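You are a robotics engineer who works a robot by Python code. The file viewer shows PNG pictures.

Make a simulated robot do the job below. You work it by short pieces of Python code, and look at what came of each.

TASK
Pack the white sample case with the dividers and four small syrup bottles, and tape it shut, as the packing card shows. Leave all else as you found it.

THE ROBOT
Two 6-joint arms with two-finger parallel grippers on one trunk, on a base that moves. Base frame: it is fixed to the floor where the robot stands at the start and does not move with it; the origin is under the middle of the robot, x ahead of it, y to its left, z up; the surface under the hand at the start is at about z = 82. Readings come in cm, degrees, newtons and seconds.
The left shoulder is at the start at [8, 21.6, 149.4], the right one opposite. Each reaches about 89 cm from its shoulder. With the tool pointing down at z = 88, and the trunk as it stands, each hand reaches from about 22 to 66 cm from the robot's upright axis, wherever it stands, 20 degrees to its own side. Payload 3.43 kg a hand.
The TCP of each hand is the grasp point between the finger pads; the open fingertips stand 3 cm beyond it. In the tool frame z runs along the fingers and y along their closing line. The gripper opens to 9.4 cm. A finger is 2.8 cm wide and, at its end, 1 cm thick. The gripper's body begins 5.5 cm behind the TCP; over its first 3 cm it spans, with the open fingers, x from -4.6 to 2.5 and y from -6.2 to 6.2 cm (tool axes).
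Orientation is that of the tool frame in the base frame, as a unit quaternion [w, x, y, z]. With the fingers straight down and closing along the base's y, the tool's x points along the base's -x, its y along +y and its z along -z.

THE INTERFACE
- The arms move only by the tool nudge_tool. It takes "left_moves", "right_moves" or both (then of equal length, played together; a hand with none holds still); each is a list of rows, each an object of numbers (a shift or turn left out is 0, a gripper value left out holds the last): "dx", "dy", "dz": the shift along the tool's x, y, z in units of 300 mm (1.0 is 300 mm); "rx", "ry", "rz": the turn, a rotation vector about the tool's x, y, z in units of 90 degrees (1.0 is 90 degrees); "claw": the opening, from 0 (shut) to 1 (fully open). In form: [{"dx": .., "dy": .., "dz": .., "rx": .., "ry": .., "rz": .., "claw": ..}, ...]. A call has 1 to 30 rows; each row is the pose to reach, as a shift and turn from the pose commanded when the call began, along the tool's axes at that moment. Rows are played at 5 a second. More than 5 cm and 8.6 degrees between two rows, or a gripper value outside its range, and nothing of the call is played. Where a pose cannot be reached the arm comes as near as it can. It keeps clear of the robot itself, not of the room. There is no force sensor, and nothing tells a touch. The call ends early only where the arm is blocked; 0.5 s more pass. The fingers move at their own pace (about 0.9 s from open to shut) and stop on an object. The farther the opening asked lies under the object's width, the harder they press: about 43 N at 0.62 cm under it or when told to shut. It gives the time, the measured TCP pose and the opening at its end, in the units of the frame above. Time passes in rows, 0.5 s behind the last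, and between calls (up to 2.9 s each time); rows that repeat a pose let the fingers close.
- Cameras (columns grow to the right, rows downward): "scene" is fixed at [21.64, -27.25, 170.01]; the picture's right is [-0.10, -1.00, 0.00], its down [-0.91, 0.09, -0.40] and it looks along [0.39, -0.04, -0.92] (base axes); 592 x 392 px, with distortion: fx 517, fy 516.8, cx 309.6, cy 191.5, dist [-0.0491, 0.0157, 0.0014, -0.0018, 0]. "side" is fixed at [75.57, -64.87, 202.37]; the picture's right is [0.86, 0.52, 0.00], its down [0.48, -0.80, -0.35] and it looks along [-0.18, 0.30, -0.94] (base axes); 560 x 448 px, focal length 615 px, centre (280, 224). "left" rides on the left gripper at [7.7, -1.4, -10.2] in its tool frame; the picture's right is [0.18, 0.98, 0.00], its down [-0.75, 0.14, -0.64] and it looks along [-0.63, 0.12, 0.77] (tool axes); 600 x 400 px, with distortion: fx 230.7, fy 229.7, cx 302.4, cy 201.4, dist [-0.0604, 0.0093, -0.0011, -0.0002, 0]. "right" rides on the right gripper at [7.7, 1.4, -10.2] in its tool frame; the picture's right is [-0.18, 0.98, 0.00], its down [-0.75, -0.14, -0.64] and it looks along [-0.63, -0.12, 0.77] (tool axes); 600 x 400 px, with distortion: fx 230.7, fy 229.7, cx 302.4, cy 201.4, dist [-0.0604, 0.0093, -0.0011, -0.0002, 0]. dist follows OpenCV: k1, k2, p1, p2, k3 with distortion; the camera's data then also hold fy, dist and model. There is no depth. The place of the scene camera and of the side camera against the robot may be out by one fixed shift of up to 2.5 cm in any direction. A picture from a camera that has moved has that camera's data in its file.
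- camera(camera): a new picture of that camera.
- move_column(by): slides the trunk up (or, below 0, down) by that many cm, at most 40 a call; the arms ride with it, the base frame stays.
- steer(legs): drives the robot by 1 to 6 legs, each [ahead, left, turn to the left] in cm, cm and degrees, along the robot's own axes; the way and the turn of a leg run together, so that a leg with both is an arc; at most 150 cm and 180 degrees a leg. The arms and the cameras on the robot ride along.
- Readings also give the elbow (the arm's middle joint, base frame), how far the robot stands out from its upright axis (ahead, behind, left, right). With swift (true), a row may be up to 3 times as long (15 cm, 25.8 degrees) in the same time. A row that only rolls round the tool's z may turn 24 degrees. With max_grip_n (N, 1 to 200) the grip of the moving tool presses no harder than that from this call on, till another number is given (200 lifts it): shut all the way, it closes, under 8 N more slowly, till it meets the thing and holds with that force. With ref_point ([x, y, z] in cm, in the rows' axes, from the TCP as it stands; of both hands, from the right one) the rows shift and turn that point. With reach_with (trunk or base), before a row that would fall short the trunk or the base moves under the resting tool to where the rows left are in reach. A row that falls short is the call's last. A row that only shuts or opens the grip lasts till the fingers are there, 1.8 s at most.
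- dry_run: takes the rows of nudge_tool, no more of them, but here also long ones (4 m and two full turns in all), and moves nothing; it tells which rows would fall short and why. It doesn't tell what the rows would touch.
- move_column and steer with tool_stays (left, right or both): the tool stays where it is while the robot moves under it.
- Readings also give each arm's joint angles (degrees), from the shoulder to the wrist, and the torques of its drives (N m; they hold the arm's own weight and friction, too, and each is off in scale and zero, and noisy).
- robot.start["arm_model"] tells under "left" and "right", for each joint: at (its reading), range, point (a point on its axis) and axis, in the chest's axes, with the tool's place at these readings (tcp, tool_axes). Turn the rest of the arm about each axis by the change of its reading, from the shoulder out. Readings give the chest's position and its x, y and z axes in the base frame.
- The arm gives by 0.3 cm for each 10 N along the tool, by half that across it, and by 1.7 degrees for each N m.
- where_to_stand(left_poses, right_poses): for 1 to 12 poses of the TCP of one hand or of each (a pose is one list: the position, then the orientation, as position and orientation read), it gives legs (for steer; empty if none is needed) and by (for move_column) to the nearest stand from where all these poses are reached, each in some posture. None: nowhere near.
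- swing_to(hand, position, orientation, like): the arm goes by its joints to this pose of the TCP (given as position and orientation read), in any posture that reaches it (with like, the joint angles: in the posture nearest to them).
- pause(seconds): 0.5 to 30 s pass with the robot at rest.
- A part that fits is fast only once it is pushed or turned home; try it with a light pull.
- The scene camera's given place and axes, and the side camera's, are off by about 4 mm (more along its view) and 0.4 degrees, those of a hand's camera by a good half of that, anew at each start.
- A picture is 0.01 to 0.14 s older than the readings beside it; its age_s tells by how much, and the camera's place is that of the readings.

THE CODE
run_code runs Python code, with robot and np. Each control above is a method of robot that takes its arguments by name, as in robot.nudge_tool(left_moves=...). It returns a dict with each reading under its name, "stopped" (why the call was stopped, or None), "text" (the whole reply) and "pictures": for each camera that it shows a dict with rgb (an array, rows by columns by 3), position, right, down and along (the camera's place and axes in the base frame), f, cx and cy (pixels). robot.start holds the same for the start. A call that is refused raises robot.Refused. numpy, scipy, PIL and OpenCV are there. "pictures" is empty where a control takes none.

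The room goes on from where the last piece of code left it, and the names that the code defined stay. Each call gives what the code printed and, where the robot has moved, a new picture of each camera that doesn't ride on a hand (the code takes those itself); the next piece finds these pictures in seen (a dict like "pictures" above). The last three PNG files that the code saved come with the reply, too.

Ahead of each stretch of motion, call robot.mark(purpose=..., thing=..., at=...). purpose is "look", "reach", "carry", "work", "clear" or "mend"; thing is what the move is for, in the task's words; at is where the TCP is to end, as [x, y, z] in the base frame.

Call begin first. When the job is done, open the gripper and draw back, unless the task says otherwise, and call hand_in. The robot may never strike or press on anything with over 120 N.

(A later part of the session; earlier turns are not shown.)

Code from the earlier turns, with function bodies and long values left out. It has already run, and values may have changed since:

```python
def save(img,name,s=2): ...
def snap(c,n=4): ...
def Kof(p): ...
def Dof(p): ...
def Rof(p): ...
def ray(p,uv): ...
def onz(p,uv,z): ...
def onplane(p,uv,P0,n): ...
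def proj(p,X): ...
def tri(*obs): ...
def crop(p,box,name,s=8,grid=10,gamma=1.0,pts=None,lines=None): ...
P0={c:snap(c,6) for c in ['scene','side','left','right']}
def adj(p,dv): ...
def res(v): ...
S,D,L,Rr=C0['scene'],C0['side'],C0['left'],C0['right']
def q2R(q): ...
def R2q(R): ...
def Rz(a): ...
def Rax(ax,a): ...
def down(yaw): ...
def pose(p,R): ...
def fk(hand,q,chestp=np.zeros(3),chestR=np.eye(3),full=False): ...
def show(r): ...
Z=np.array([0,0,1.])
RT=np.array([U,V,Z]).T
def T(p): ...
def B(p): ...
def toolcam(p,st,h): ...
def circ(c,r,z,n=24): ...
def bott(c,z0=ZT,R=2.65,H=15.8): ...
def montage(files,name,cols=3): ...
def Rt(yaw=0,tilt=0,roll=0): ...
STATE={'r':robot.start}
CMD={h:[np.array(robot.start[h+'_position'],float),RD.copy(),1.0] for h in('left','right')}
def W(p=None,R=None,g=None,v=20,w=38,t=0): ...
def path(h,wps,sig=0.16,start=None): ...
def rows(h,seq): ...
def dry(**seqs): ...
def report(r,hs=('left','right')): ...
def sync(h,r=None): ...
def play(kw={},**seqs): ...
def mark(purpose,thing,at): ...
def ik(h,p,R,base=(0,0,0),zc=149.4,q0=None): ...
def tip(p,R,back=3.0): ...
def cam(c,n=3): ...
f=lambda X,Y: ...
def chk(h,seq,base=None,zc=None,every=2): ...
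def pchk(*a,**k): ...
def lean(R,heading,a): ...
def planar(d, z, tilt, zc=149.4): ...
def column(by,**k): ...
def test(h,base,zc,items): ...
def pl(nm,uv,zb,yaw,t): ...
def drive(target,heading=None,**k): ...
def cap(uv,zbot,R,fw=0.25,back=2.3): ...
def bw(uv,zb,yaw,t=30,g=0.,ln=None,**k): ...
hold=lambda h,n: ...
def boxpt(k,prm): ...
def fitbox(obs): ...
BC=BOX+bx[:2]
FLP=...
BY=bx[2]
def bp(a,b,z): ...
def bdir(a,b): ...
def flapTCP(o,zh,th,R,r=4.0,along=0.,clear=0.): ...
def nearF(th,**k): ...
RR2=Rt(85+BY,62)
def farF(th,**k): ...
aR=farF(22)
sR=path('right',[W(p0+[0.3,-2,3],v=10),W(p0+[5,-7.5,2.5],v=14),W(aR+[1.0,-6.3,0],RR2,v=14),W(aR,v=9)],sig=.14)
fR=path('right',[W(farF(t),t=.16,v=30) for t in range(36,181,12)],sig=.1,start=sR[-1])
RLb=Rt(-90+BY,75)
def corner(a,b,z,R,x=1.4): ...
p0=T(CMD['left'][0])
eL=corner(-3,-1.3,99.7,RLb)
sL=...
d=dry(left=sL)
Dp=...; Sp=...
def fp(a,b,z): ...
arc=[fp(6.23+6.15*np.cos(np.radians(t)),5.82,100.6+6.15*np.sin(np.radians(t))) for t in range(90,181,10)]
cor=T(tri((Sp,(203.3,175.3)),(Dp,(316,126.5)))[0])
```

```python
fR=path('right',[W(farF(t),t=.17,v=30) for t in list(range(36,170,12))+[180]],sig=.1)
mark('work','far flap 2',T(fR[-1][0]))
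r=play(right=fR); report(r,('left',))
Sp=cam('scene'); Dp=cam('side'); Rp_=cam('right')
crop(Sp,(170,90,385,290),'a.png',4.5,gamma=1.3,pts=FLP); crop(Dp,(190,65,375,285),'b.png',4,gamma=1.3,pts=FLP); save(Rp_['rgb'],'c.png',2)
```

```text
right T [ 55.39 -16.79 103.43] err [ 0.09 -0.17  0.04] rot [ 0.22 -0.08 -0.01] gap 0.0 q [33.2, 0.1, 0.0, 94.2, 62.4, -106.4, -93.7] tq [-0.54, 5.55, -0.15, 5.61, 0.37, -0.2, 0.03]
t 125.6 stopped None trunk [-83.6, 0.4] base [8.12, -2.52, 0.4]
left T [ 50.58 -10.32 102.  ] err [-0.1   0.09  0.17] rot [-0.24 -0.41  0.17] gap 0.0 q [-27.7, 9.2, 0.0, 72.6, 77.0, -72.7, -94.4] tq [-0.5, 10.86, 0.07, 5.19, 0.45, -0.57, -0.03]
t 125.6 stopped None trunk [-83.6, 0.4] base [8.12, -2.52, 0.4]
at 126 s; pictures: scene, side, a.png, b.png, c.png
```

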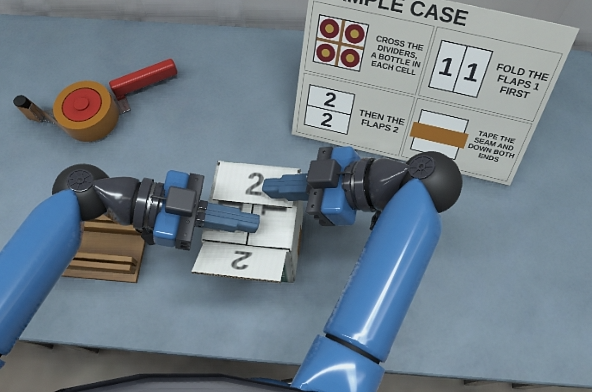

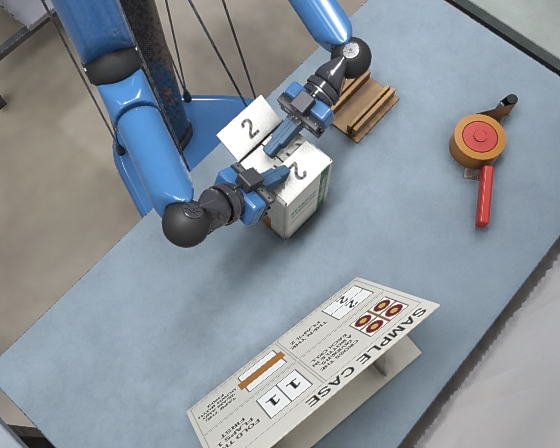

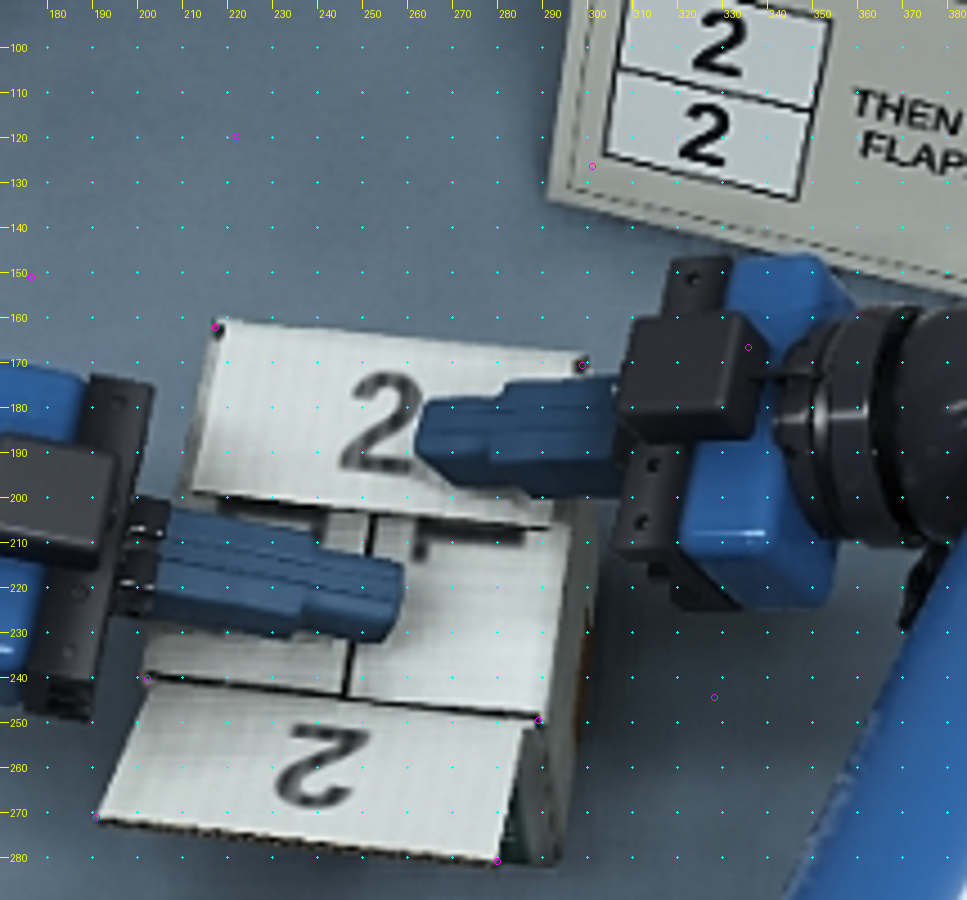

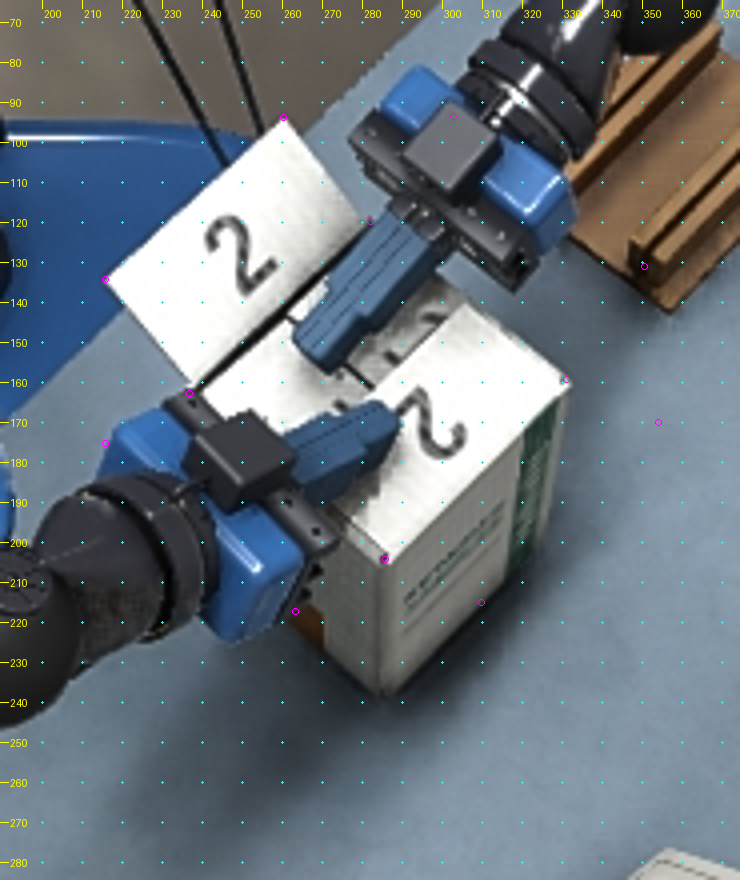

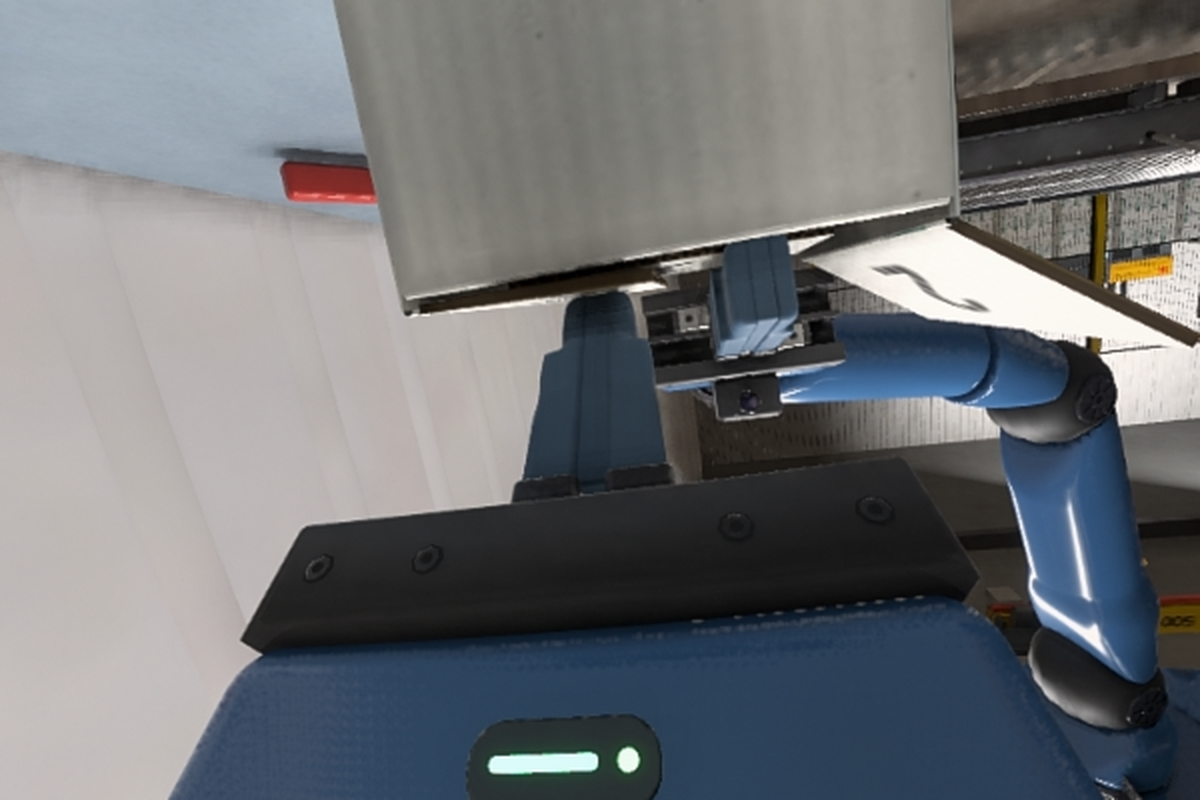

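```python
RL2=Rt(-88+BY,62)
def nearF(th,**k): return flapTCP((-1,0),100.6,th,RL2,r=4.2,along=-2.4,**k)
aL=nearF(22); p0=T(CMD['left'][0]); print(aL,nearF(180))
sL=path('left',[W(p0+[0,1,1.2],v=8),W(p0+[-0.3,10.0,1.6],Rt(-89+BY,68),v=16),W(aL+[-1.0,7.3,0.2],RL2,v=15),W(aL+[-.3,4,0],v=12),W(aL,v=10)],sig=.12)
fL=path('left',[W(nearF(t),t=.17,v=30) for t in list(range(36,170,12))+[180]],sig=.1,start=sL[-1])
pchk('left',sL+fL,every=4); d=dry(left=sL+fL)
if 'every row' in d['text']:
    mark('work','near flap 2',T(fL[-1][0]))
    r=play(left=sL+fL)
    Sp=cam('scene',6); Dp=cam('side',6); Rp_=cam('right'); Lp=cam('left')
    crop(Sp,(150,120,365,300),'a.png',5,gamma=1.3,pts=FLP); crop(Dp,(190,65,375,265),'b.png',4.5,gamma=1.3,pts=FLP); save(Lp['rgb'],'c.png',2)
```

```text
[42.01 -6.35 99.7 ] [ 51.67  -6.63 103.39]
0 [ 50.7 -10.2 102.1] [-27.   9.  73.  77. -73. -93.] 0.0
4 [ 49.7  -0.8 103.2] [-15.   3.  87.  68. -86. -88.] 0.0
8 [41.3 -0.4 99.8] [-18. -10.  98.  62. -82. -88.] 0.0
12 [42.  -6.3 99.7] [-29.  -7.  95.  61. -73. -83.] 0.0
16 [ 43.5  -6.4 104.6] [-28.  -5. 102.  59. -78. -75.] 0.0
20 [ 47.9  -6.5 106.4] [-26.   2.  98.  59. -81. -74.] 0.0
24 [ 51.1  -6.6 104.6] [-25.   6.  89.  60. -79. -78.] 0.0
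26 [ 51.7  -6.6 103.4] [-25.   7.  86.  61. -78. -80.] 0.0
27 rows: every row is in reach
left T [ 51.56  -6.71 103.56] err [-0.11 -0.09  0.17] rot [-0.28 -0.21 -0.18] gap 0.0 q [-24.9, 7.2, 0.0, 85.9, 61.0, -78.2, -80.4] tq [-0.45, 11.41, 0.12, 5.15, 0.43, -0.11, -0.03]
t 131.3 stopped None trunk [-83.6, 0.4] base [8.14, -2.53, 0.4]
at 131 s; pictures: scene, side, a.png, b.png, c.png
```

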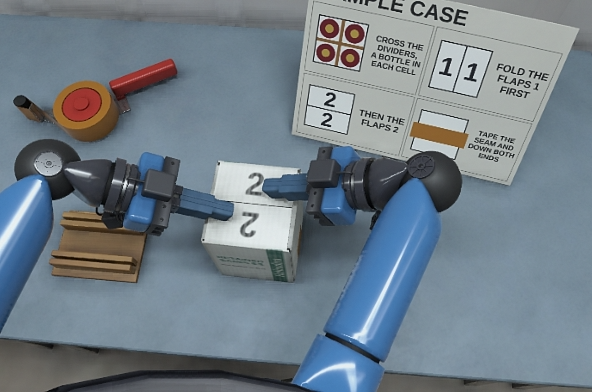

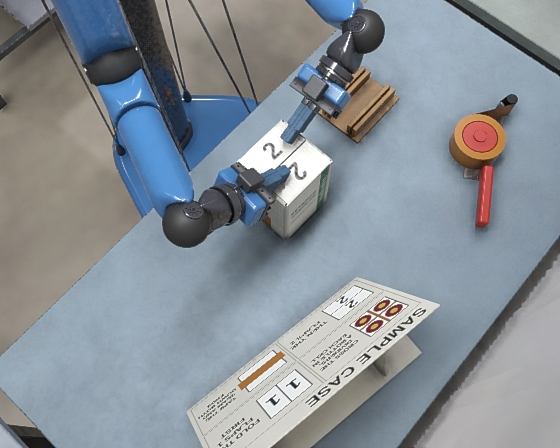

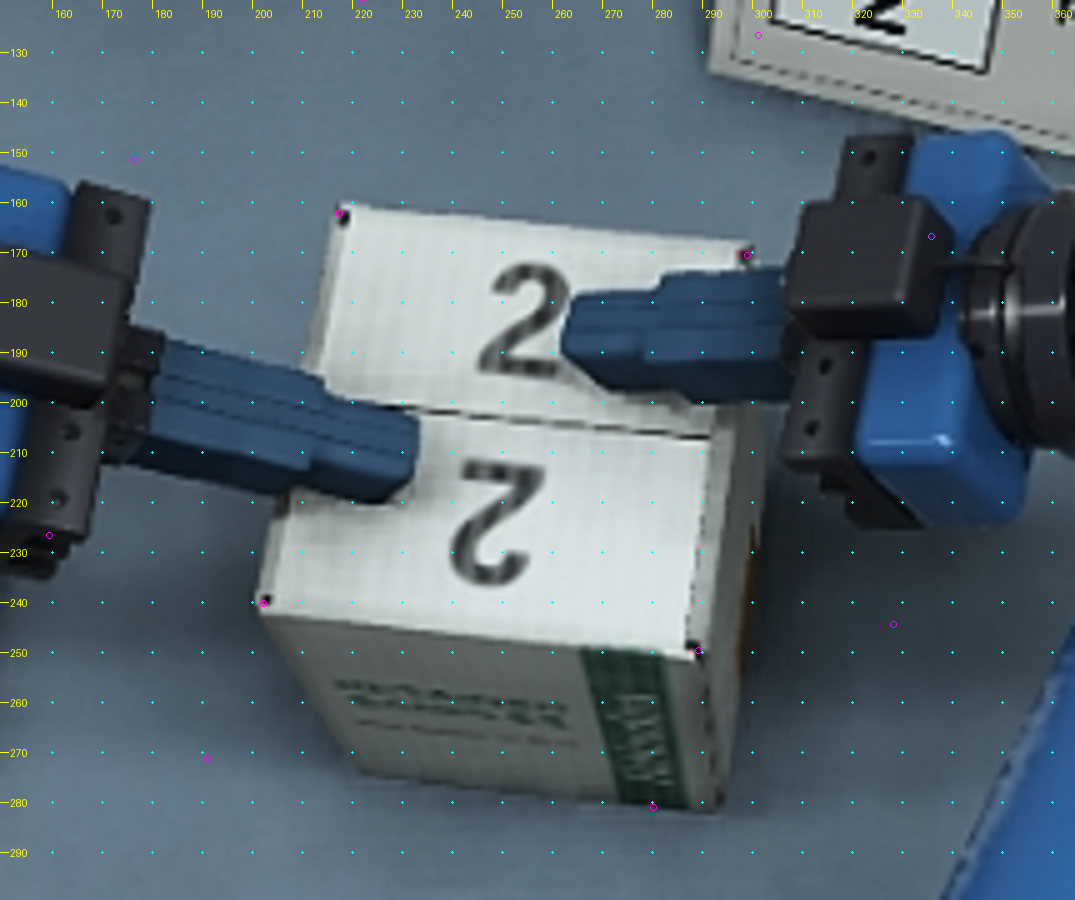

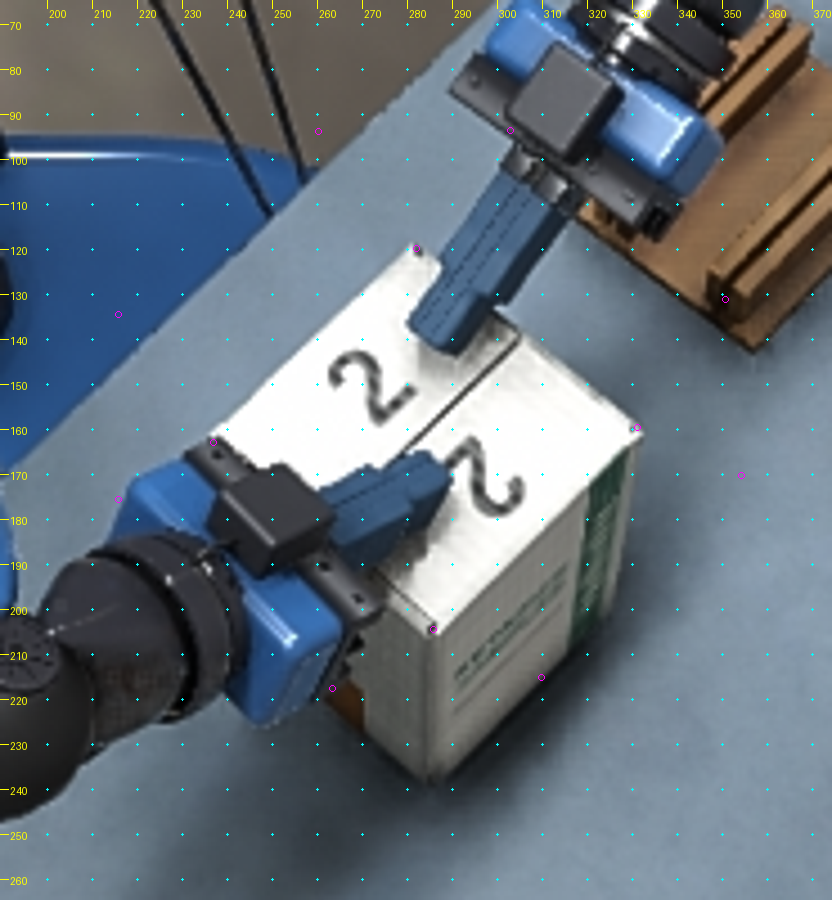

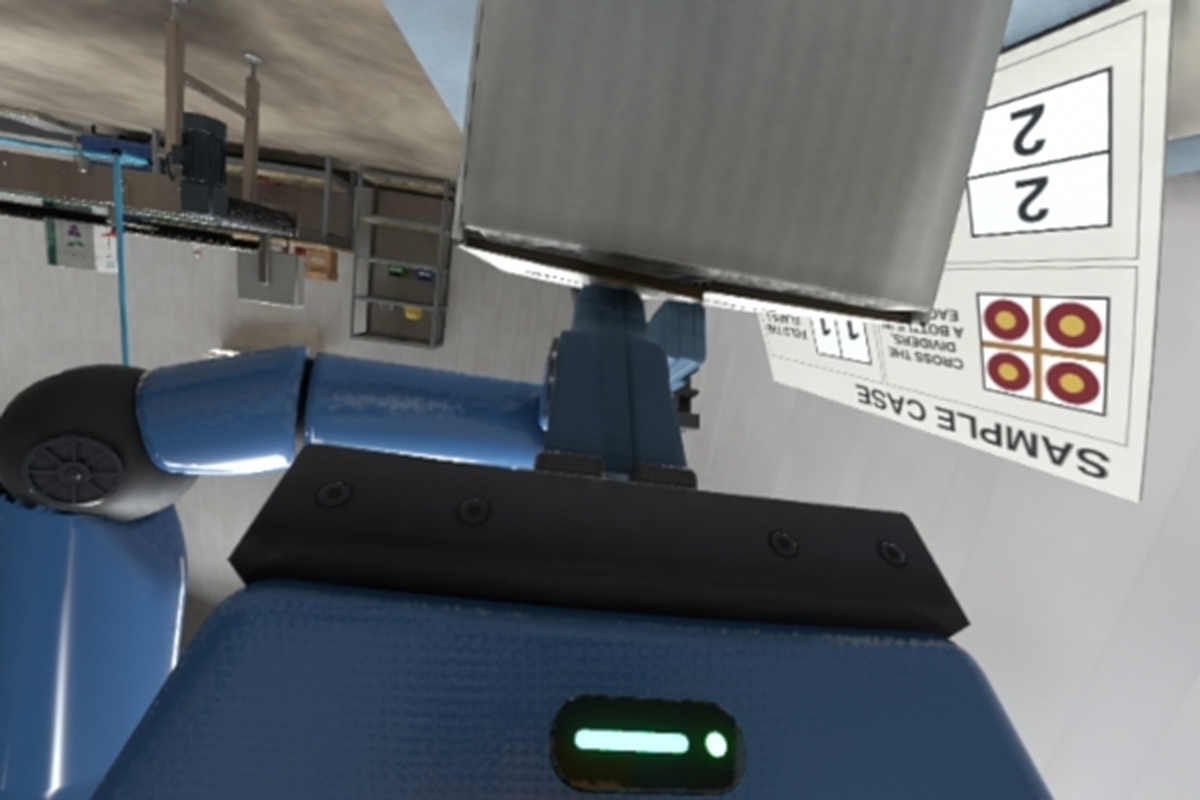

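```python
Sg=cam('scene',16); Dg=cam('side',16)
crop(Sg,(5,85,70,140),'a.png',20,gamma=.65,grid=5); crop(Dg,(470,85,530,135),'b.png',20,gamma=.65,grid=5)
hub=T(tri((Sg,(80.2,102.7)),(Dg,(479.5,135.2)))[0]); rol=T(tri((Sg,(19.2,100.2)),(Dg,(511.9,98)))[0]); print(hub,rol)
print('handle ends',T(tri((Sg,(110,83.5)),(Dg,(488,165.7)))[0]),T(tri((Sg,(171.7,61)),(Dg,(483,222)))[0]))
print('plate corner',T(tri((Sg,(130,109.3)),(Dg,(463.3,176.7)))[0]))
```

```text
[76.21 24.25 87.76] [76.23 36.4  87.37]
handle ends [81.53 20.2  86.71] [87.89  9.44 86.3 ]
plate corner [78.84 17.23 82.17]
at 131 s; pictures: a.png, b.png
```

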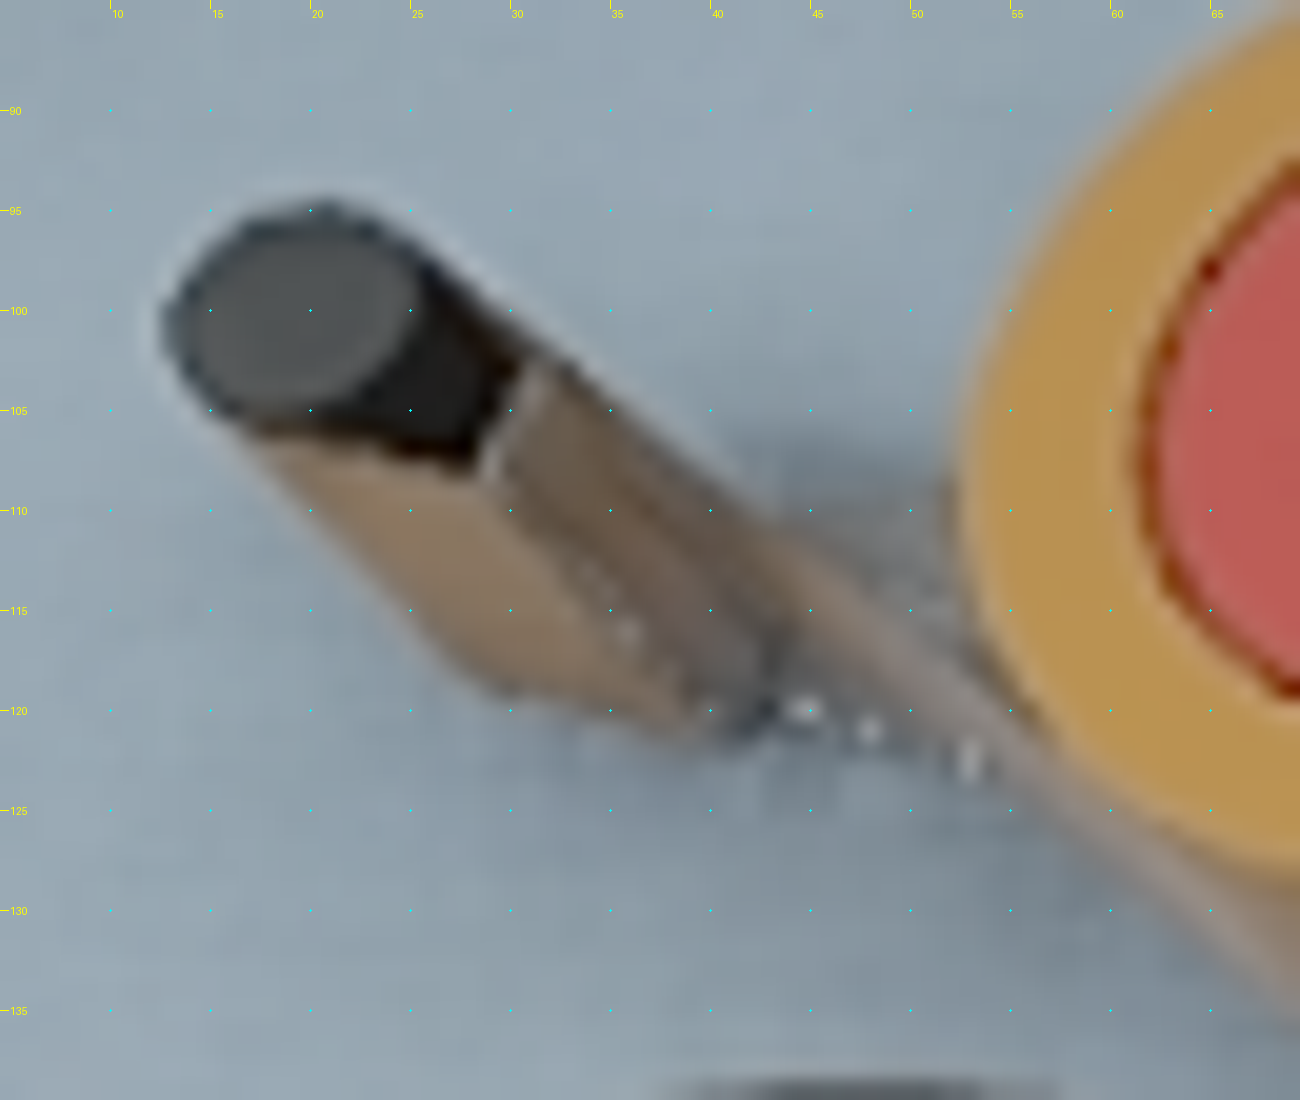

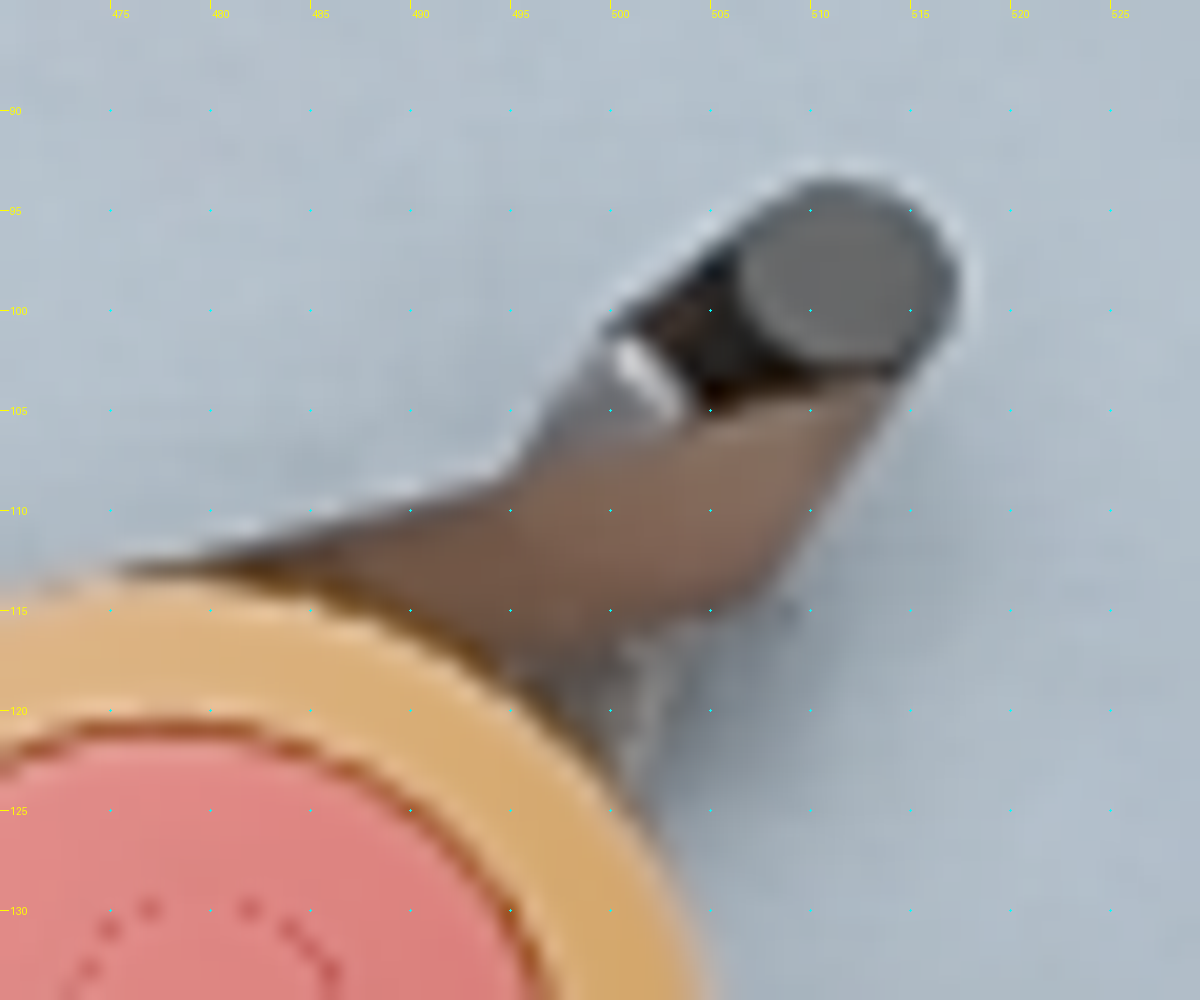

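```python
zt=87.4
print('blade tip',T(tri((Sg,(28.5,108.3)),(Dg,(500,101.5)))[0]),'blade root',T(tri((Sg,(31.2,102.5)),(Dg,(503.7,105.3)))[0]))
for nm,p,uv,z in [('blade tip',Sg,(28.5,108.3),zt),('blade root',Sg,(31.2,102.5),zt),('blade tip',Dg,(500,101.5),zt),('root',Dg,(503.7,105.3),zt),('tab a',Sg,(17.5,106),87.2),('tab b',Sg,(28,108.3),87.2),('tab a low',Sg,(29,119),82.5),('tab b low',Sg,(39,122),82.5),
   ('roller edge',Sg,(12.8,101.5),zt),('roller edge',Sg,(25.5,99),zt),('roller edge',Dg,(517.3,99),zt),('roller edge',Dg,(506.3,98),zt),('band',Dg,(514,103.3),87.2),('band',Dg,(476,113),87.4),
   ('roll edge',Dg,(505.5,139),87.4),('roll edge',Dg,(453.5,133),87.4),('roll edge',Sg,(52.5,108),87.4),('roll edge',Sg,(110.5,98),87.4),
   ('hd',Sg,(109,81.5),86.5),('hd',Sg,(111.3,87.5),86.5),('hd',Sg,(170.5,58),86.5),('hd',Sg,(172.5,63.7),86.5),('hd',Dg,(483,165),86.5),('hd',Dg,(493.3,166.5),86.5),('hd',Dg,(478.5,220.5),86.5),('hd',Dg,(488.3,222),86.5),('hd low',Sg,(176,73),83.3),('hd low',Dg,(475,225.5),83.3)]:
    print(nm,T(onz(p,uv,z)))
```

```text
blade tip [74.77 34.26 87.06] blade root [75.91 33.91 87.27]
blade tip [74.57 34.04 87.4 ]
blade root [75.86 33.91 87.4 ]
blade tip [74.8 34.  87.4]
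root [75.93 33.74 87.4 ]
tab a [75.04 36.44 87.2 ]
tab b [74.68 34.27 87.2 ]
tab a low [75.03 36.58 82.5 ]
tab b low [74.5  34.38 82.5 ]
roller edge [75.84 37.51 87.4 ]
roller edge [76.55 35.24 87.4 ]
roller edge [77.24 36.95 87.4 ]
roller edge [75.33 35.61 87.4 ]
band [77.29 35.75 87.2 ]
band [72.56 28.3  87.4 ]
roll edge [80.78 27.21 87.4 ]
roll edge [71.77 21.22 87.4 ]
roll edge [74.95 29.49 87.4 ]
roll edge [77.89 19.07 87.4 ]
hd [82.15 20.71 86.5 ]
hd [80.82 19.93 86.5 ]
hd [88.5   9.85 86.5 ]
hd [87.16  9.2  86.5 ]
hd [80.64 19.67 86.5 ]
hd [82.44 20.79 86.5 ]
hd [87.01  8.89 86.5 ]
hd [88.66  9.91 86.5 ]
hd low [87.28  9.28 83.3 ]
hd low [87.11  9.15 83.3 ]
at 131 s; pictures: none, as the robot has not moved
```

```python
# gun frame: origin roller centre (mid width); gx = back (travel), gy = lateral, gz = up (toward the hub)
GO=np.array([76.23,36.35,84.92]); G0=np.array([[1,0,0],[0,0,-1],[0,-1,0]],float).T  # columns: back=+u, lateral=-z, up=-v
print(np.linalg.det(G0))
G0=np.array([[1,0,0],[0,0,1],[0,-1,0]],float).T; print(np.linalg.det(G0))   # lateral=+z (toward the gripper)
hd=np.array([6.35,-10.8,0]); hd/=np.linalg.norm(hd); H0=np.array([81.5,20.25,0])
gripT=H0+3.2*hd+[0,0,85.75]; hy=np.degrees(np.arctan2(hd[1],hd[0])); print(gripT,hy)
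def setgrip(R,p=None):
    global TG_R,TG_p
    p=gripT if p is None else p
    TG_R=G0.T@(RT.T@R); TG_p=G0.T@(p-GO)      # tool in the gun frame
def gunR(phi):
    back=bdir(0,1); G=np.array([back,np.cross(Z,back),Z]).T
    return Rax(G[:,1],phi)@G
def gun(a,b,z,phi):
    G=gunR(phi); return bp(a,b,z)+G@TG_p, RT@G@TG_R
key=[(-11,97,-20),(-7.6,96.5,-20),(-7.6,100.8,-10),(-6,102,0),(0,102,15),(6,102,30),(7.6,100.8,35),(7.6,96.5,40),(8.3,96.5,-10)]
def runik(h,items,base,zc,q0=None):
    b=B([base[0],base[1],0]); out=[]; q=q0
    for p,R in items:
        best=None
        seeds=[q] if q is not None else [[-10,0,0,100,s,w,t] for s in(-90,0,90) for w in(-60,60) for t in(-90,0,90)]
        for s0 in seeds:
            qq,e=ik(h,B(p),R,(b[0],b[1],base[2]),zc,s0); c=e*100+np.abs(qq[[4,6]]).max()/10
            if best is None or c<best[0]: best=(c,qq,e)
        q=best[1]; out.append((q,best[2]))
    return out
for yawg in (hy,hy+180):
    setgrip(Rt(yawg)); print('grip yaw',yawg,TG_p)
    for base,zc in [((0,-5,0),141),((-5,-8,0),141),((-3,-15,10),141)]:
        print(base)
        for k,(q,e) in zip(key,runik('right',[gun(0,*k) for k in key],base,zc)): print('  ',k,np.round(gun(0,*k)[0]),np.round(q[[0,1,3,4,5,6]]),round(e,2))
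```

```text
-1.0
1.0
[83.12 17.49 85.75] -59.54604872253347
grip yaw -59.54604872253347 [ 6.89  0.83 18.86]
(0, -5, 0)
   (-11, 97, -20) [ 53. -23. 117.] [  2. -21. 138. -20. -29.   7.] 0.0
   (-7.6, 96.5, -20) [ 53. -19. 117.] [ -7. -20. 136. -36. -32.  22.] 0.0
   (-7.6, 100.8, -10) [ 53. -16. 121.] [-15. -14. 140. -41. -44.  11.] 0.0
   (-6, 102, 0) [ 53. -11. 121.] [-25.  -9. 136. -51. -50.   8.] 0.0
   (0, 102, 15) [ 53.  -0. 118.] [-40.   0. 122. -67. -58.   6.] 0.0
   (6, 102, 30) [ 53.  10. 115.] [-49.  11. 102. -78. -63.   4.] 0.0
   (7.6, 100.8, 35) [ 54.  12. 112.] [-50.  13.  94. -81. -63.   6.] 0.0
   (7.6, 96.5, 40) [ 54.  13. 107.] [-51.  14.  82. -87. -63.  12.] 0.0
   (8.3, 96.5, -10) [ 53.   0. 116.] [-40.  -1. 118. -70. -57.  36.] 0.0
(-5, -8, 0)
   (-11, 97, -20) [ 53. -23. 117.] [ -3. -11. 131. -28. -32.  13.] 0.0
   (-7.6, 96.5, -20) [ 53. -19. 117.] [-10. -10. 128. -39. -35.  23.] 0.0
   (-7.6, 100.8, -10) [ 53. -16. 121.] [-16.  -5. 131. -42. -45.  12.] 0.0
   (-6, 102, 0) [ 53. -11. 121.] [-24.  -0. 127. -50. -50.   8.] 0.0
   (0, 102, 15) [ 53.  -0. 118.] [-37.   9. 111. -66. -55.   7.] 0.0
   (6, 102, 30) [ 53.  10. 115.] [-45.  19.  91. -78. -59.   7.] 0.0
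   (7.6, 100.8, 35) [ 54.  12. 112.] [-47.  22.  82. -82. -60.   9.] 0.0
   (7.6, 96.5, 40) [ 54.  13. 107.] [-48.  23.  69. -89. -59.  17.] 0.0
   (8.3, 96.5, -10) [ 53.   0. 116.] [-37.   8. 109. -69. -54.  37.] 0.0
(-3, -15, 10)
   (-11, 97, -20) [ 53. -23. 117.] [ -7. -17. 135. -49. -40.  32.] 0.0
   (-7.6, 96.5, -20) [ 53. -19. 117.] [-14. -14. 132. -57. -44.  37.] 0.0
   (-7.6, 100.8, -10) [ 53. -16. 121.] [-20.  -7. 134. -56. -53.  22.] 0.0
   (-6, 102, 0) [ 53. -11. 121.] [-27.  -2. 129. -62. -58.  15.] 0.0
   (0, 102, 15) [ 53.  -0. 118.] [-38.   9. 110. -74. -64.  11.] 0.0
   (6, 102, 30) [ 53.  10. 115.] [-44.  21.  87. -82. -67.  10.] 0.0
   (7.6, 100.8, 35) [ 54.  12. 112.] [-45.  24.  77. -85. -67.  12.] 0.0
   (7.6, 96.5, 40) [ 54.  13. 107.] [-45.  26.  64. -90. -67.  19.] 0.0
   (8.3, 96.5, -10) [ 53.   0. 116.] [-38.   8. 107. -76. -63.  40.] 0.0
grip yaw 120.45395127746653 [ 6.89  0.83 18.86]
(0, -5, 0)
   (-11, 97, -20) [ 53. -23. 117.] [  2. -21. 138. 160.  29.   7.] 0.0
   (-7.6, 96.5, -20) [ 53. -19. 117.] [ -7. -20. 136. 144.  32.  22.] 0.0
   (-7.6, 100.8, -10) [ 53. -16. 121.] [-15. -14. 140. 139.  44.  11.] 0.0
   (-6, 102, 0) [ 53. -11. 121.] [-25.  -9. 136. 129.  50.   8.] 0.0
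   (0, 102, 15) [ 53.  -0. 118.] [-40.   0. 122. 113.  58.   6.] 0.0
   (6, 102, 30) [ 53.  10. 115.] [-49.  11. 102. 102.  63.   4.] 0.0
   (7.6, 100.8, 35) [ 54.  12. 112.] [-50.  13.  94.  99.  63.   6.] 0.0
   (7.6, 96.5, 40) [ 54.  13. 107.] [-51.  14.  82.  93.  63.  12.] 0.0
   (8.3, 96.5, -10) [ 53.   0. 116.] [-40.  -1. 119. 110.  57.  36.] 0.0
(-5, -8, 0)
   (-11, 97, -20) [ 53. -23. 117.] [ -3. -11. 131. 152.  32.  13.] 0.0
   (-7.6, 96.5, -20) [ 53. -19. 117.] [-10. -10. 128. 141.  35.  23.] 0.0
   (-7.6, 100.8, -10) [ 53. -16. 121.] [-16.  -5. 131. 138.  45.  12.] 0.0
   (-6, 102, 0) [ 53. -11. 121.] [-24.  -0. 127. 130.  50.   8.] 0.0
   (0, 102, 15) [ 53.  -0. 118.] [-37.   9. 111. 114.  55.   7.] 0.0
   (6, 102, 30) [ 53.  10. 115.] [-45.  19.  91. 102.  59.   7.] 0.0
   (7.6, 100.8, 35) [ 54.  12. 112.] [-47.  22.  82.  98.  60.   9.] 0.0
   (7.6, 96.5, 40) [ 54.  13. 107.] [-48.  23.  69.  91.  59.  17.] 0.0
   (8.3, 96.5, -10) [ 53.   0. 116.] [-37.   8. 109. 111.  54.  37.] 0.0
(-3, -15, 10)
   (-11, 97, -20) [ 53. -23. 117.] [ -7. -17. 135. 131.  40.  31.] 0.0
   (-7.6, 96.5, -20) [ 53. -19. 117.] [-14. -14. 132. 123.  44.  37.] 0.0
   (-7.6, 100.8, -10) [ 53. -16. 121.] [-20.  -7. 134. 124.  53.  22.] 0.0
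   (-6, 102, 0) [ 53. -11. 121.] [-27.  -2. 129. 118.  58.  15.] 0.0
   (0, 102, 15) [ 53.  -0. 118.] [-38.   9. 110. 106.  64.  11.] 0.0
   (6, 102, 30) [ 53.  10. 115.] [-44.  21.  87.  98.  67.  10.] 0.0
   (7.6, 100.8, 35) [ 54.  12. 112.] [-45.  24.  77.  95.  67.  12.] 0.0
   (7.6, 96.5, 40) [ 54.  13. 107.] [-45.  26.  64.  90.  67.  19.] 0.0
   (8.3, 96.5, -10) [ 53.   0. 116.] [-38.   8. 107. 104.  63.  40.] 0.0
at 131 s; pictures: none, as the robot has not moved
```

```python
RG=Rt(hy); setgrip(RG)
RH=Rt(-90+BY,80); holdL=corner(0,3.2,100.95,RH)
print(holdL)
def chain(h,q,base,zc):
    b=B([base[0],base[1],0]); P=[T(x) for x in fk(h,q,np.array([b[0],b[1],zc]),Rz(base[2]),full=True)]
    sh,el,fa,wr,tcp=P[1],P[3],P[4],P[5],P[7]; zt=(tcp-wr)/np.linalg.norm(tcp-wr)
    S_=[(x,5.8) for x in np.linspace(sh,el,8)]+[(x,4.8) for x in np.linspace(fa,wr,7)]+[(wr,5.3),(wr+7*zt,4.5),(wr+12.5*zt,6.0),(tcp-1.5*zt,2.5),(tcp+2*zt,2.5)]
    return np.array([s[0] for s in S_]),np.array([s[1] for s in S_])
def clear2(ql,qr,base,zc):
    A,ra=chain('left',ql,base,zc);Bq,rb=chain('right',qr,base,zc)
    return (np.linalg.norm(A[:,None]-Bq[None],axis=2)-ra[:,None]-rb[None]).min()
qlh=np.array(STATE['r']['left_joint angles'])
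for base in [(14,0,10),(14,0,20),(14,0,30),(17,0,20),(17,0,30),(14,7,10),(14,7,20),(17,7,10),(17,7,20),(17,-6,30),(14,-6,40),(10,0,40)]:
    b=B([base[0],base[1],0])
    for zc in (150,145,140,135,130):
        qr,er=ik('right',B(gripT),RG,(b[0],b[1],base[2]),zc,[0,45,0,35,0,-80,80])
        if er<.01 and qr[3]>24:
            ql,el=ik('left',B(holdL),RH,(b[0],b[1],base[2]),zc,qlh)
            print(base,zc,'R',np.round(qr[[0,1,3,4,5,6]]),'L',np.round(ql[[0,1,3,4,5,6]]),round(el,2),'clear',round(clear2(ql,qr,base,zc),1)); break
```

```text
[ 53.82  -5.82 102.85]
(14, 0, 20) 135 R [ -2.  48.  35.   0. -83.  92.] L [-41.  16.  90.  78. -84. -73.] 0.0 clear -1.9
(14, 0, 30) 140 R [ 10.  40.  41.   0. -81.  90.] L [-49.  22.  73.  79. -84. -84.] 0.0 clear -1.1
(17, 0, 20) 140 R [ -3.  44.  34.   0. -78.  93.] L [-41.  10.  89.  78. -82. -79.] 0.0 clear 1.1
(17, 0, 30) 145 R [  8.  37.  37.   0. -74.  92.] L [-49.  17.  70.  80. -82. -91.] 0.0 clear 2.9
(14, 7, 10) 135 R [ -7.  50.  31.   0. -82.  87.] L [-41.  13.  94.  74. -75. -69.] 0.0 clear -1.2
(14, 7, 20) 140 R [  4.  41.  40.   0. -81.  86.] L [-49.  18.  78.  78. -74. -81.] 0.0 clear -0.8
(17, 7, 10) 140 R [ -9.  45.  32.   0. -77.  88.] L [-43.   8.  92.  76. -71. -76.] 0.0 clear 1.3
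(17, 7, 20) 145 R [  3.  38.  36.   0. -74.  87.] L [-50.  14.  75.  80. -71. -88.] 0.0 clear 2.9
(17, -6, 30) 140 R [  3.  43.  36.   0. -79.  97.] L [-42.  15.  82.  80. -91. -83.] 0.0 clear 1.2
(14, -6, 40) 140 R [ 17.  39.  42.   0. -82.  93.] L [-50.  27.  63.  80. -92. -89.] 0.0 clear -1.0
(10, 0, 40) 140 R [ 24.  41.  39.   0. -81.  86.] L [-56.  37.  47.  80. -85. -95.] 0.0 clear -0.6
at 131 s; pictures: none, as the robot has not moved
```

```python
def handcam(h,p,R):
    c=toolcam(P0[h],robot.start,h); q=dict(c); q['position']=B(p)+R@c['position']
    for k in('right','down','along'): q[k]=R@c[k]
    return q
def shifted(p,base):
    q=dict(p); Rb=Rz(-base[2]); q['position']=Rb@(p['position']-[base[0],base[1],0])
    for k in('right','down','along'): q[k]=Rb@p[k]
    return q
def plane(p,a,b):
    o,d1=ray(p,a);_,d2=ray(p,b); n=np.cross(d1,d2); n/=np.linalg.norm(n); return n,n@o
def at_z(pls,z):
    A=np.array([n[:2] for n,c in pls]);bb=np.array([c-n[2]*z for n,c in pls]); return np.linalg.lstsq(A,bb,rcond=None)[0]
Lq=handcam('left',(47.25,13.45,95.9),Rt(-90))
wA=[plane(D,(176,0),(240,112)),plane(Lq,(0,37.5),(161,27.5))]
wB=[plane(D,(207,0),(245,108)),plane(Lq,(0,116),(163,42))]
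for w in(wA,wB): print([at_z(w,z) for z in (30,82,120,150)])
wA2=[plane(D,(176,0),(240,112)),plane(Lq,(0,116),(163,42))]
wB2=[plane(D,(207,0),(245,108)),plane(Lq,(0,37.5),(161,27.5))]
for w in(wA2,wB2): print('alt',[at_z(w,z) for z in (30,82,120,150)])
for u in (14,18,22,26,30):
    r=robot.where_to_stand(right_poses=[pose(B((u+70,10,86)),RG)]); print(u,r['text'].replace('\n',' '))
crop(Dg,(60,0,300,230),'a.png',4.5,gamma=.7,grid=20)
```

```text
[array([21.06, 10.84]), array([-0.4 , 11.29]), array([-16.08,  11.62]), array([-28.46,  11.88])]
[array([21.49, 10.65]), array([17.76,  5.45]), array([15.03,  1.66]), array([12.88, -1.34])]
alt [array([21.42, 10.62]), array([12.  ,  3.74]), array([ 5.12, -1.29]), array([-0.31, -5.27])]
alt [array([21.26, 10.84]), array([10.71, 11.53]), array([ 3.  , 12.04]), array([-3.09, 12.44])]
14 legs: [[7.5, 7.5, 0.0], [0.0, 0.0, 30.0]] by: -20.0
18 legs: [[7.5, 0.0, 0.0], [0.0, 0.0, 60.0]] by: -20.0
22 legs: [[7.5, 0.0, 0.0], [0.0, 0.0, 60.0]] by: -20.0
26 legs: [[7.5, 0.0, 0.0], [0.0, 0.0, 60.0]] by: -30.0
30 legs: [[7.5, 0.0, 0.0], [0.0, 0.0, 60.0]] by: -30.0
at 131 s; pictures: scene, side, a.png
```

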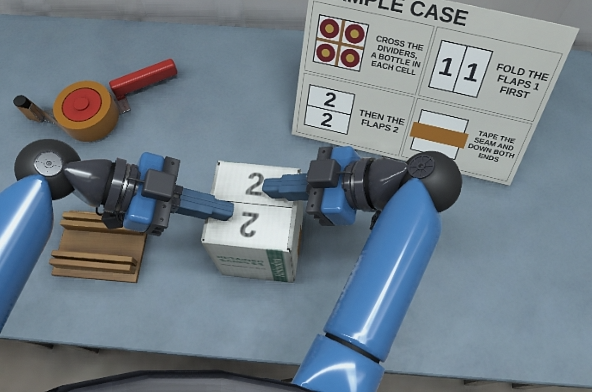

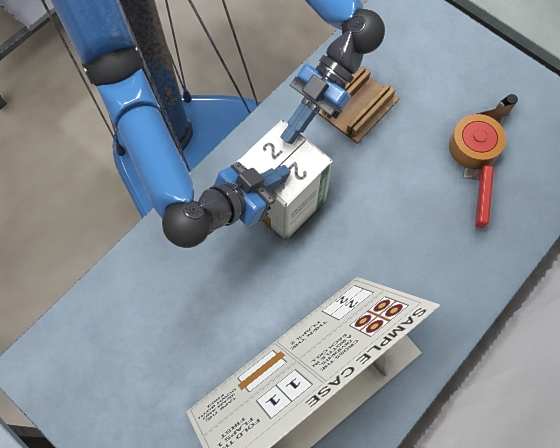

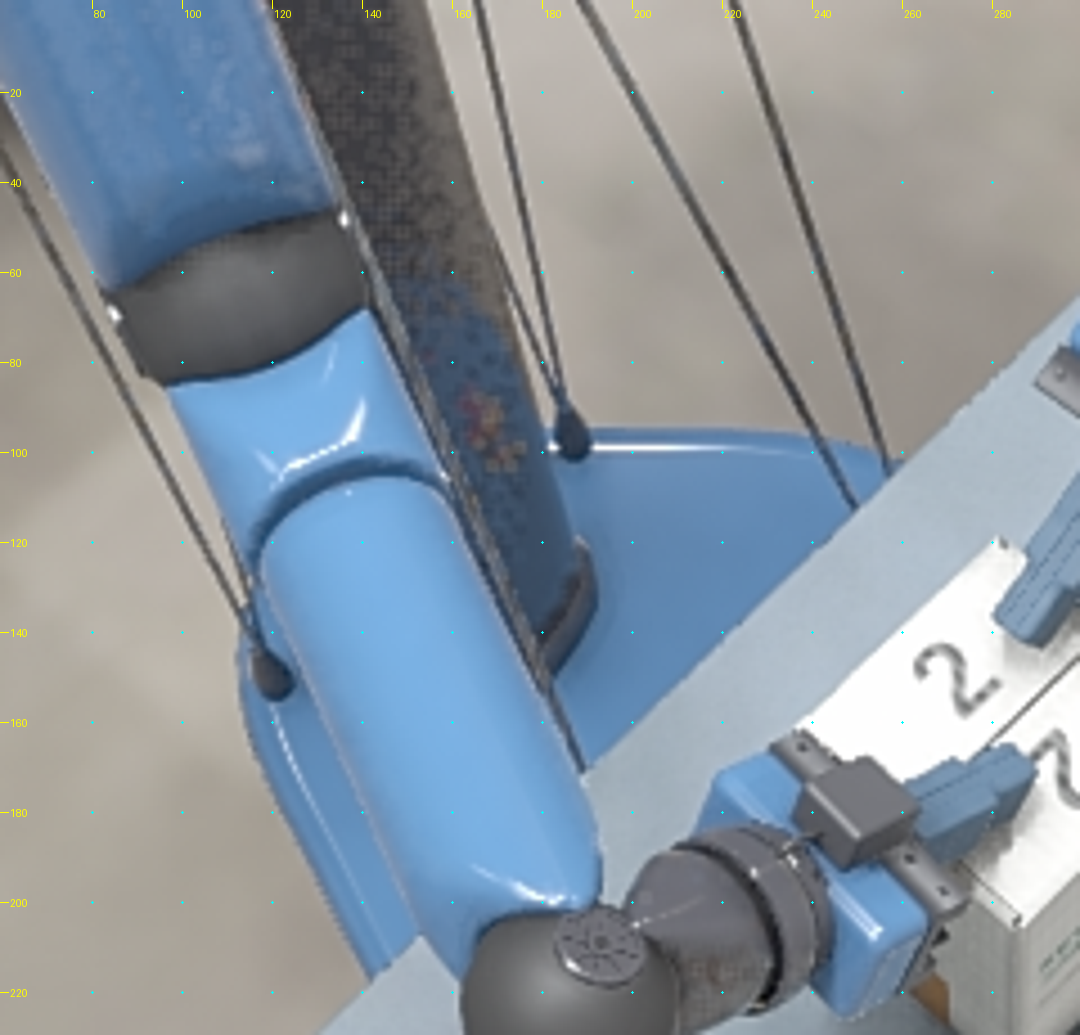

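```python
res_=[]
for RHy,RHt in [(-90,80),(-90,85)]:
  RH=Rt(RHy+BY,RHt); holdL=corner(0,3.2,100.95,RH)
  for base in [(15,4,20),(15,4,30),(15,9,20),(15,9,30),(15,13,20),(15,0,40),(15,4,40)]:
    b=B([base[0],base[1],0])
    for zc in np.arange(150,130,-1.):
        qr,er=ik('right',B(gripT),RG,(b[0],b[1],base[2]),zc,[0,45,0,35,0,-80,80])
        if er<.01 and qr[3]>24:
            ql,el=ik('left',B(holdL),RH,(b[0],b[1],base[2]),zc,qlh)
            A,ra=chain('left',ql,base,zc);Bq,rb=chain('right',qr,base,zc); M=np.linalg.norm(A[:,None]-Bq[None],axis=2)-ra[:,None]-rb[None]; i,j=np.unravel_index(M.argmin(),M.shape)
            print(RHt,base,zc,'R',np.round(qr[[0,1,3,4,5,6]]),'L',np.round(ql[[0,1,3,4,5,6]]),round(el,2),'clear',round(M.min(),1),np.round(A[i]),np.round(Bq[j])); break
print('seam L',T(tri((Sp,(212.3,198.8)),(Dp,(304.8,139.7)))[0]))
crop(Lp,(210,90,480,190),'a.png',5,gamma=.8)
```

```text
80 (15, 4, 20) 142.0 R [  1.  46.  26.   0. -72.  89.] L [-46.  15.  78.  79. -77. -84.] 0.0 clear 4.0 [ 54.   2. 104.] [ 58.   3. 120.]
80 (15, 4, 30) 147.0 R [ 13.  40.  28.   0. -68.  87.] L [-54.  23.  57.  82. -77. -97.] 0.0 clear 4.7 [ 54.  14. 106.] [ 65.   8. 114.]
80 (15, 9, 20) 145.0 R [  5.  41.  29.   0. -71.  84.] L [-52.  19.  68.  81. -70. -90.] 0.0 clear 3.4 [ 54.  14. 106.] [ 65.   9. 113.]
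80 (15, 9, 30) 150.0 R [ 18.  38.  25.   0. -63.  82.] L [ -59.   30.   41.   86.  -70. -107.] 0.0 clear 5.1 [ 54.  14. 106.] [ 65.  10. 116.]
80 (15, 13, 20) 147.0 R [  9.  39.  30.   0. -69.  80.] L [-56.  23.  58.  83. -64. -95.] 0.0 clear 3.0 [ 54.  14. 106.] [ 64.  10. 114.]
80 (15, 0, 40) 149.0 R [ 22.  39.  25.   0. -64.  88.] L [ -56.   32.   39.   82.  -82. -108.] 0.0 clear 5.9 [ 54.  14. 106.] [ 66.   8. 116.]
80 (15, 4, 40) 150.0 R [ 26.  34.  33.   0. -67.  84.] L [ -61.   36.   29.   84.  -78. -113.] 0.0 clear 4.3 [ 54.  14. 106.] [ 65.   9. 115.]
85 (15, 4, 20) 142.0 R [  1.  46.  26.   0. -72.  89.] L [-45.  15.  75.  85. -76. -89.] 0.0 clear 4.8 [ 54.   2. 103.] [ 65.   7. 113.]
85 (15, 4, 30) 147.0 R [ 13.  40.  28.   0. -68.  87.] L [ -53.   25.   51.   88.  -78. -103.] 0.0 clear 6.1 [ 54.  15. 104.] [ 65.   8. 114.]
85 (15, 9, 20) 145.0 R [  5.  41.  29.   0. -71.  84.] L [-51.  19.  64.  87. -70. -96.] 0.0 clear 4.7 [ 54.  15. 104.] [ 65.   9. 113.]
85 (15, 9, 30) 150.0 R [ 18.  38.  25.   0. -63.  82.] L [ -59.   33.   31.   93.  -73. -116.] 0.0 clear 6.5 [ 54.  15. 104.] [ 65.  10. 116.]
85 (15, 13, 20) 147.0 R [  9.  39.  30.   0. -69.  80.] L [ -56.   24.   53.   91.  -65. -103.] 0.0 clear 4.4 [ 54.  15. 104.] [ 64.  10. 114.]
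85 (15, 0, 40) 149.0 R [ 22.  39.  25.   0. -64.  88.] L [ -56.   36.   27.   87.  -84. -116.] 0.0 clear 7.3 [ 54.  15. 104.] [ 66.   8. 116.]
85 (15, 4, 40) 150.0 R [ 26.  34.  33.   0. -67.  84.] L [ -60.   43.   12.   91.  -79. -124.] 0.34 clear 5.7 [ 54.  15. 105.] [ 65.   9. 115.]
seam L [ 53.72  -6.37 100.97]
at 131 s; pictures: a.png
```

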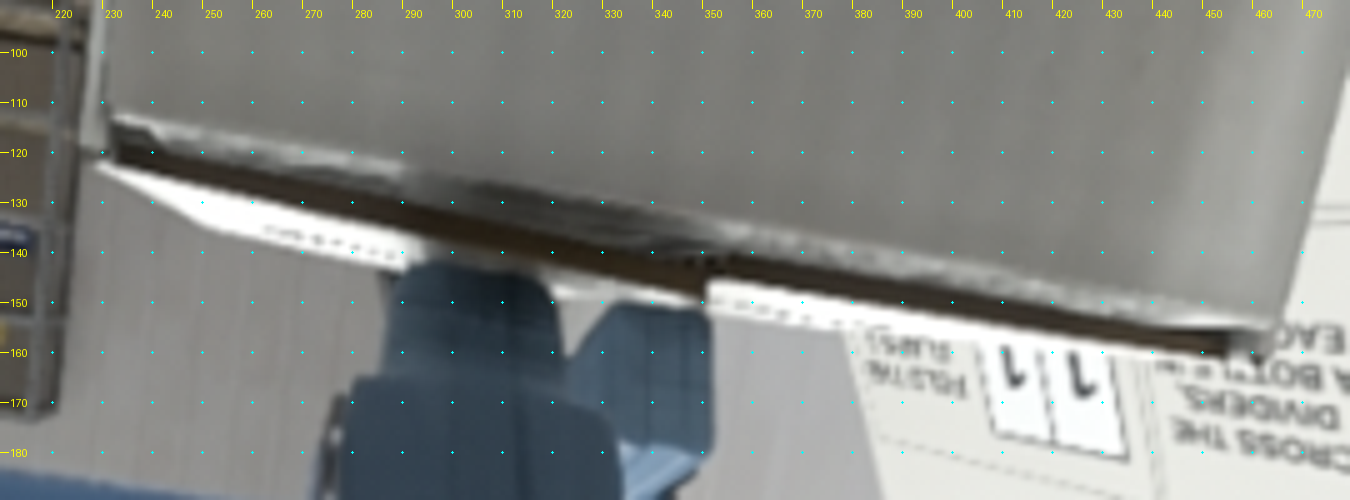

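```python
RH=Rt(-90+BY,80); holdL=corner(0,3.2,101.05,RH)
p0=T(CMD['left'][0]); print('corner now',Rz(-BY)@(p0+T(CMD['left'][1]@[1.4,0,3])-bp(0,0,0)))
Rm=Rt(-89+BY,71)
sL=path('left',[W(corner(-1.2,3.15,100.98,Rm),Rm,0.2,t=.5),W(holdL,RH,0.42,t=.6)],sig=.1); d=dry(left=sL)
mark('work','flaps 2: hold both shut',holdL)
r=play(left=sL)
Sp=cam('scene'); Dp=cam('side'); Lp=cam('left')
crop(Sp,(130,130,345,290),'a.png',5,gamma=1.3,pts=FLP); crop(Lp,(150,60,480,260),'c.png',4,gamma=.8)
```

```text
corner now [ -2.05   3.06 100.75]
7 rows: every row is in reach
left T [ 53.69  -5.87 103.03] err [-0.13 -0.04  0.08] rot [-0.36 -0.1   0.04] gap 3.97 q [-20.0, 12.9, 0.0, 66.5, 81.8, -80.3, -99.3] tq [-0.26, 13.07, 0.03, 5.32, 0.65, -0.41, -0.08]
t 133.0 stopped None trunk [-83.6, 0.4] base [8.13, -2.52, 0.4]
at 133 s; pictures: scene, side, a.png, c.png
```

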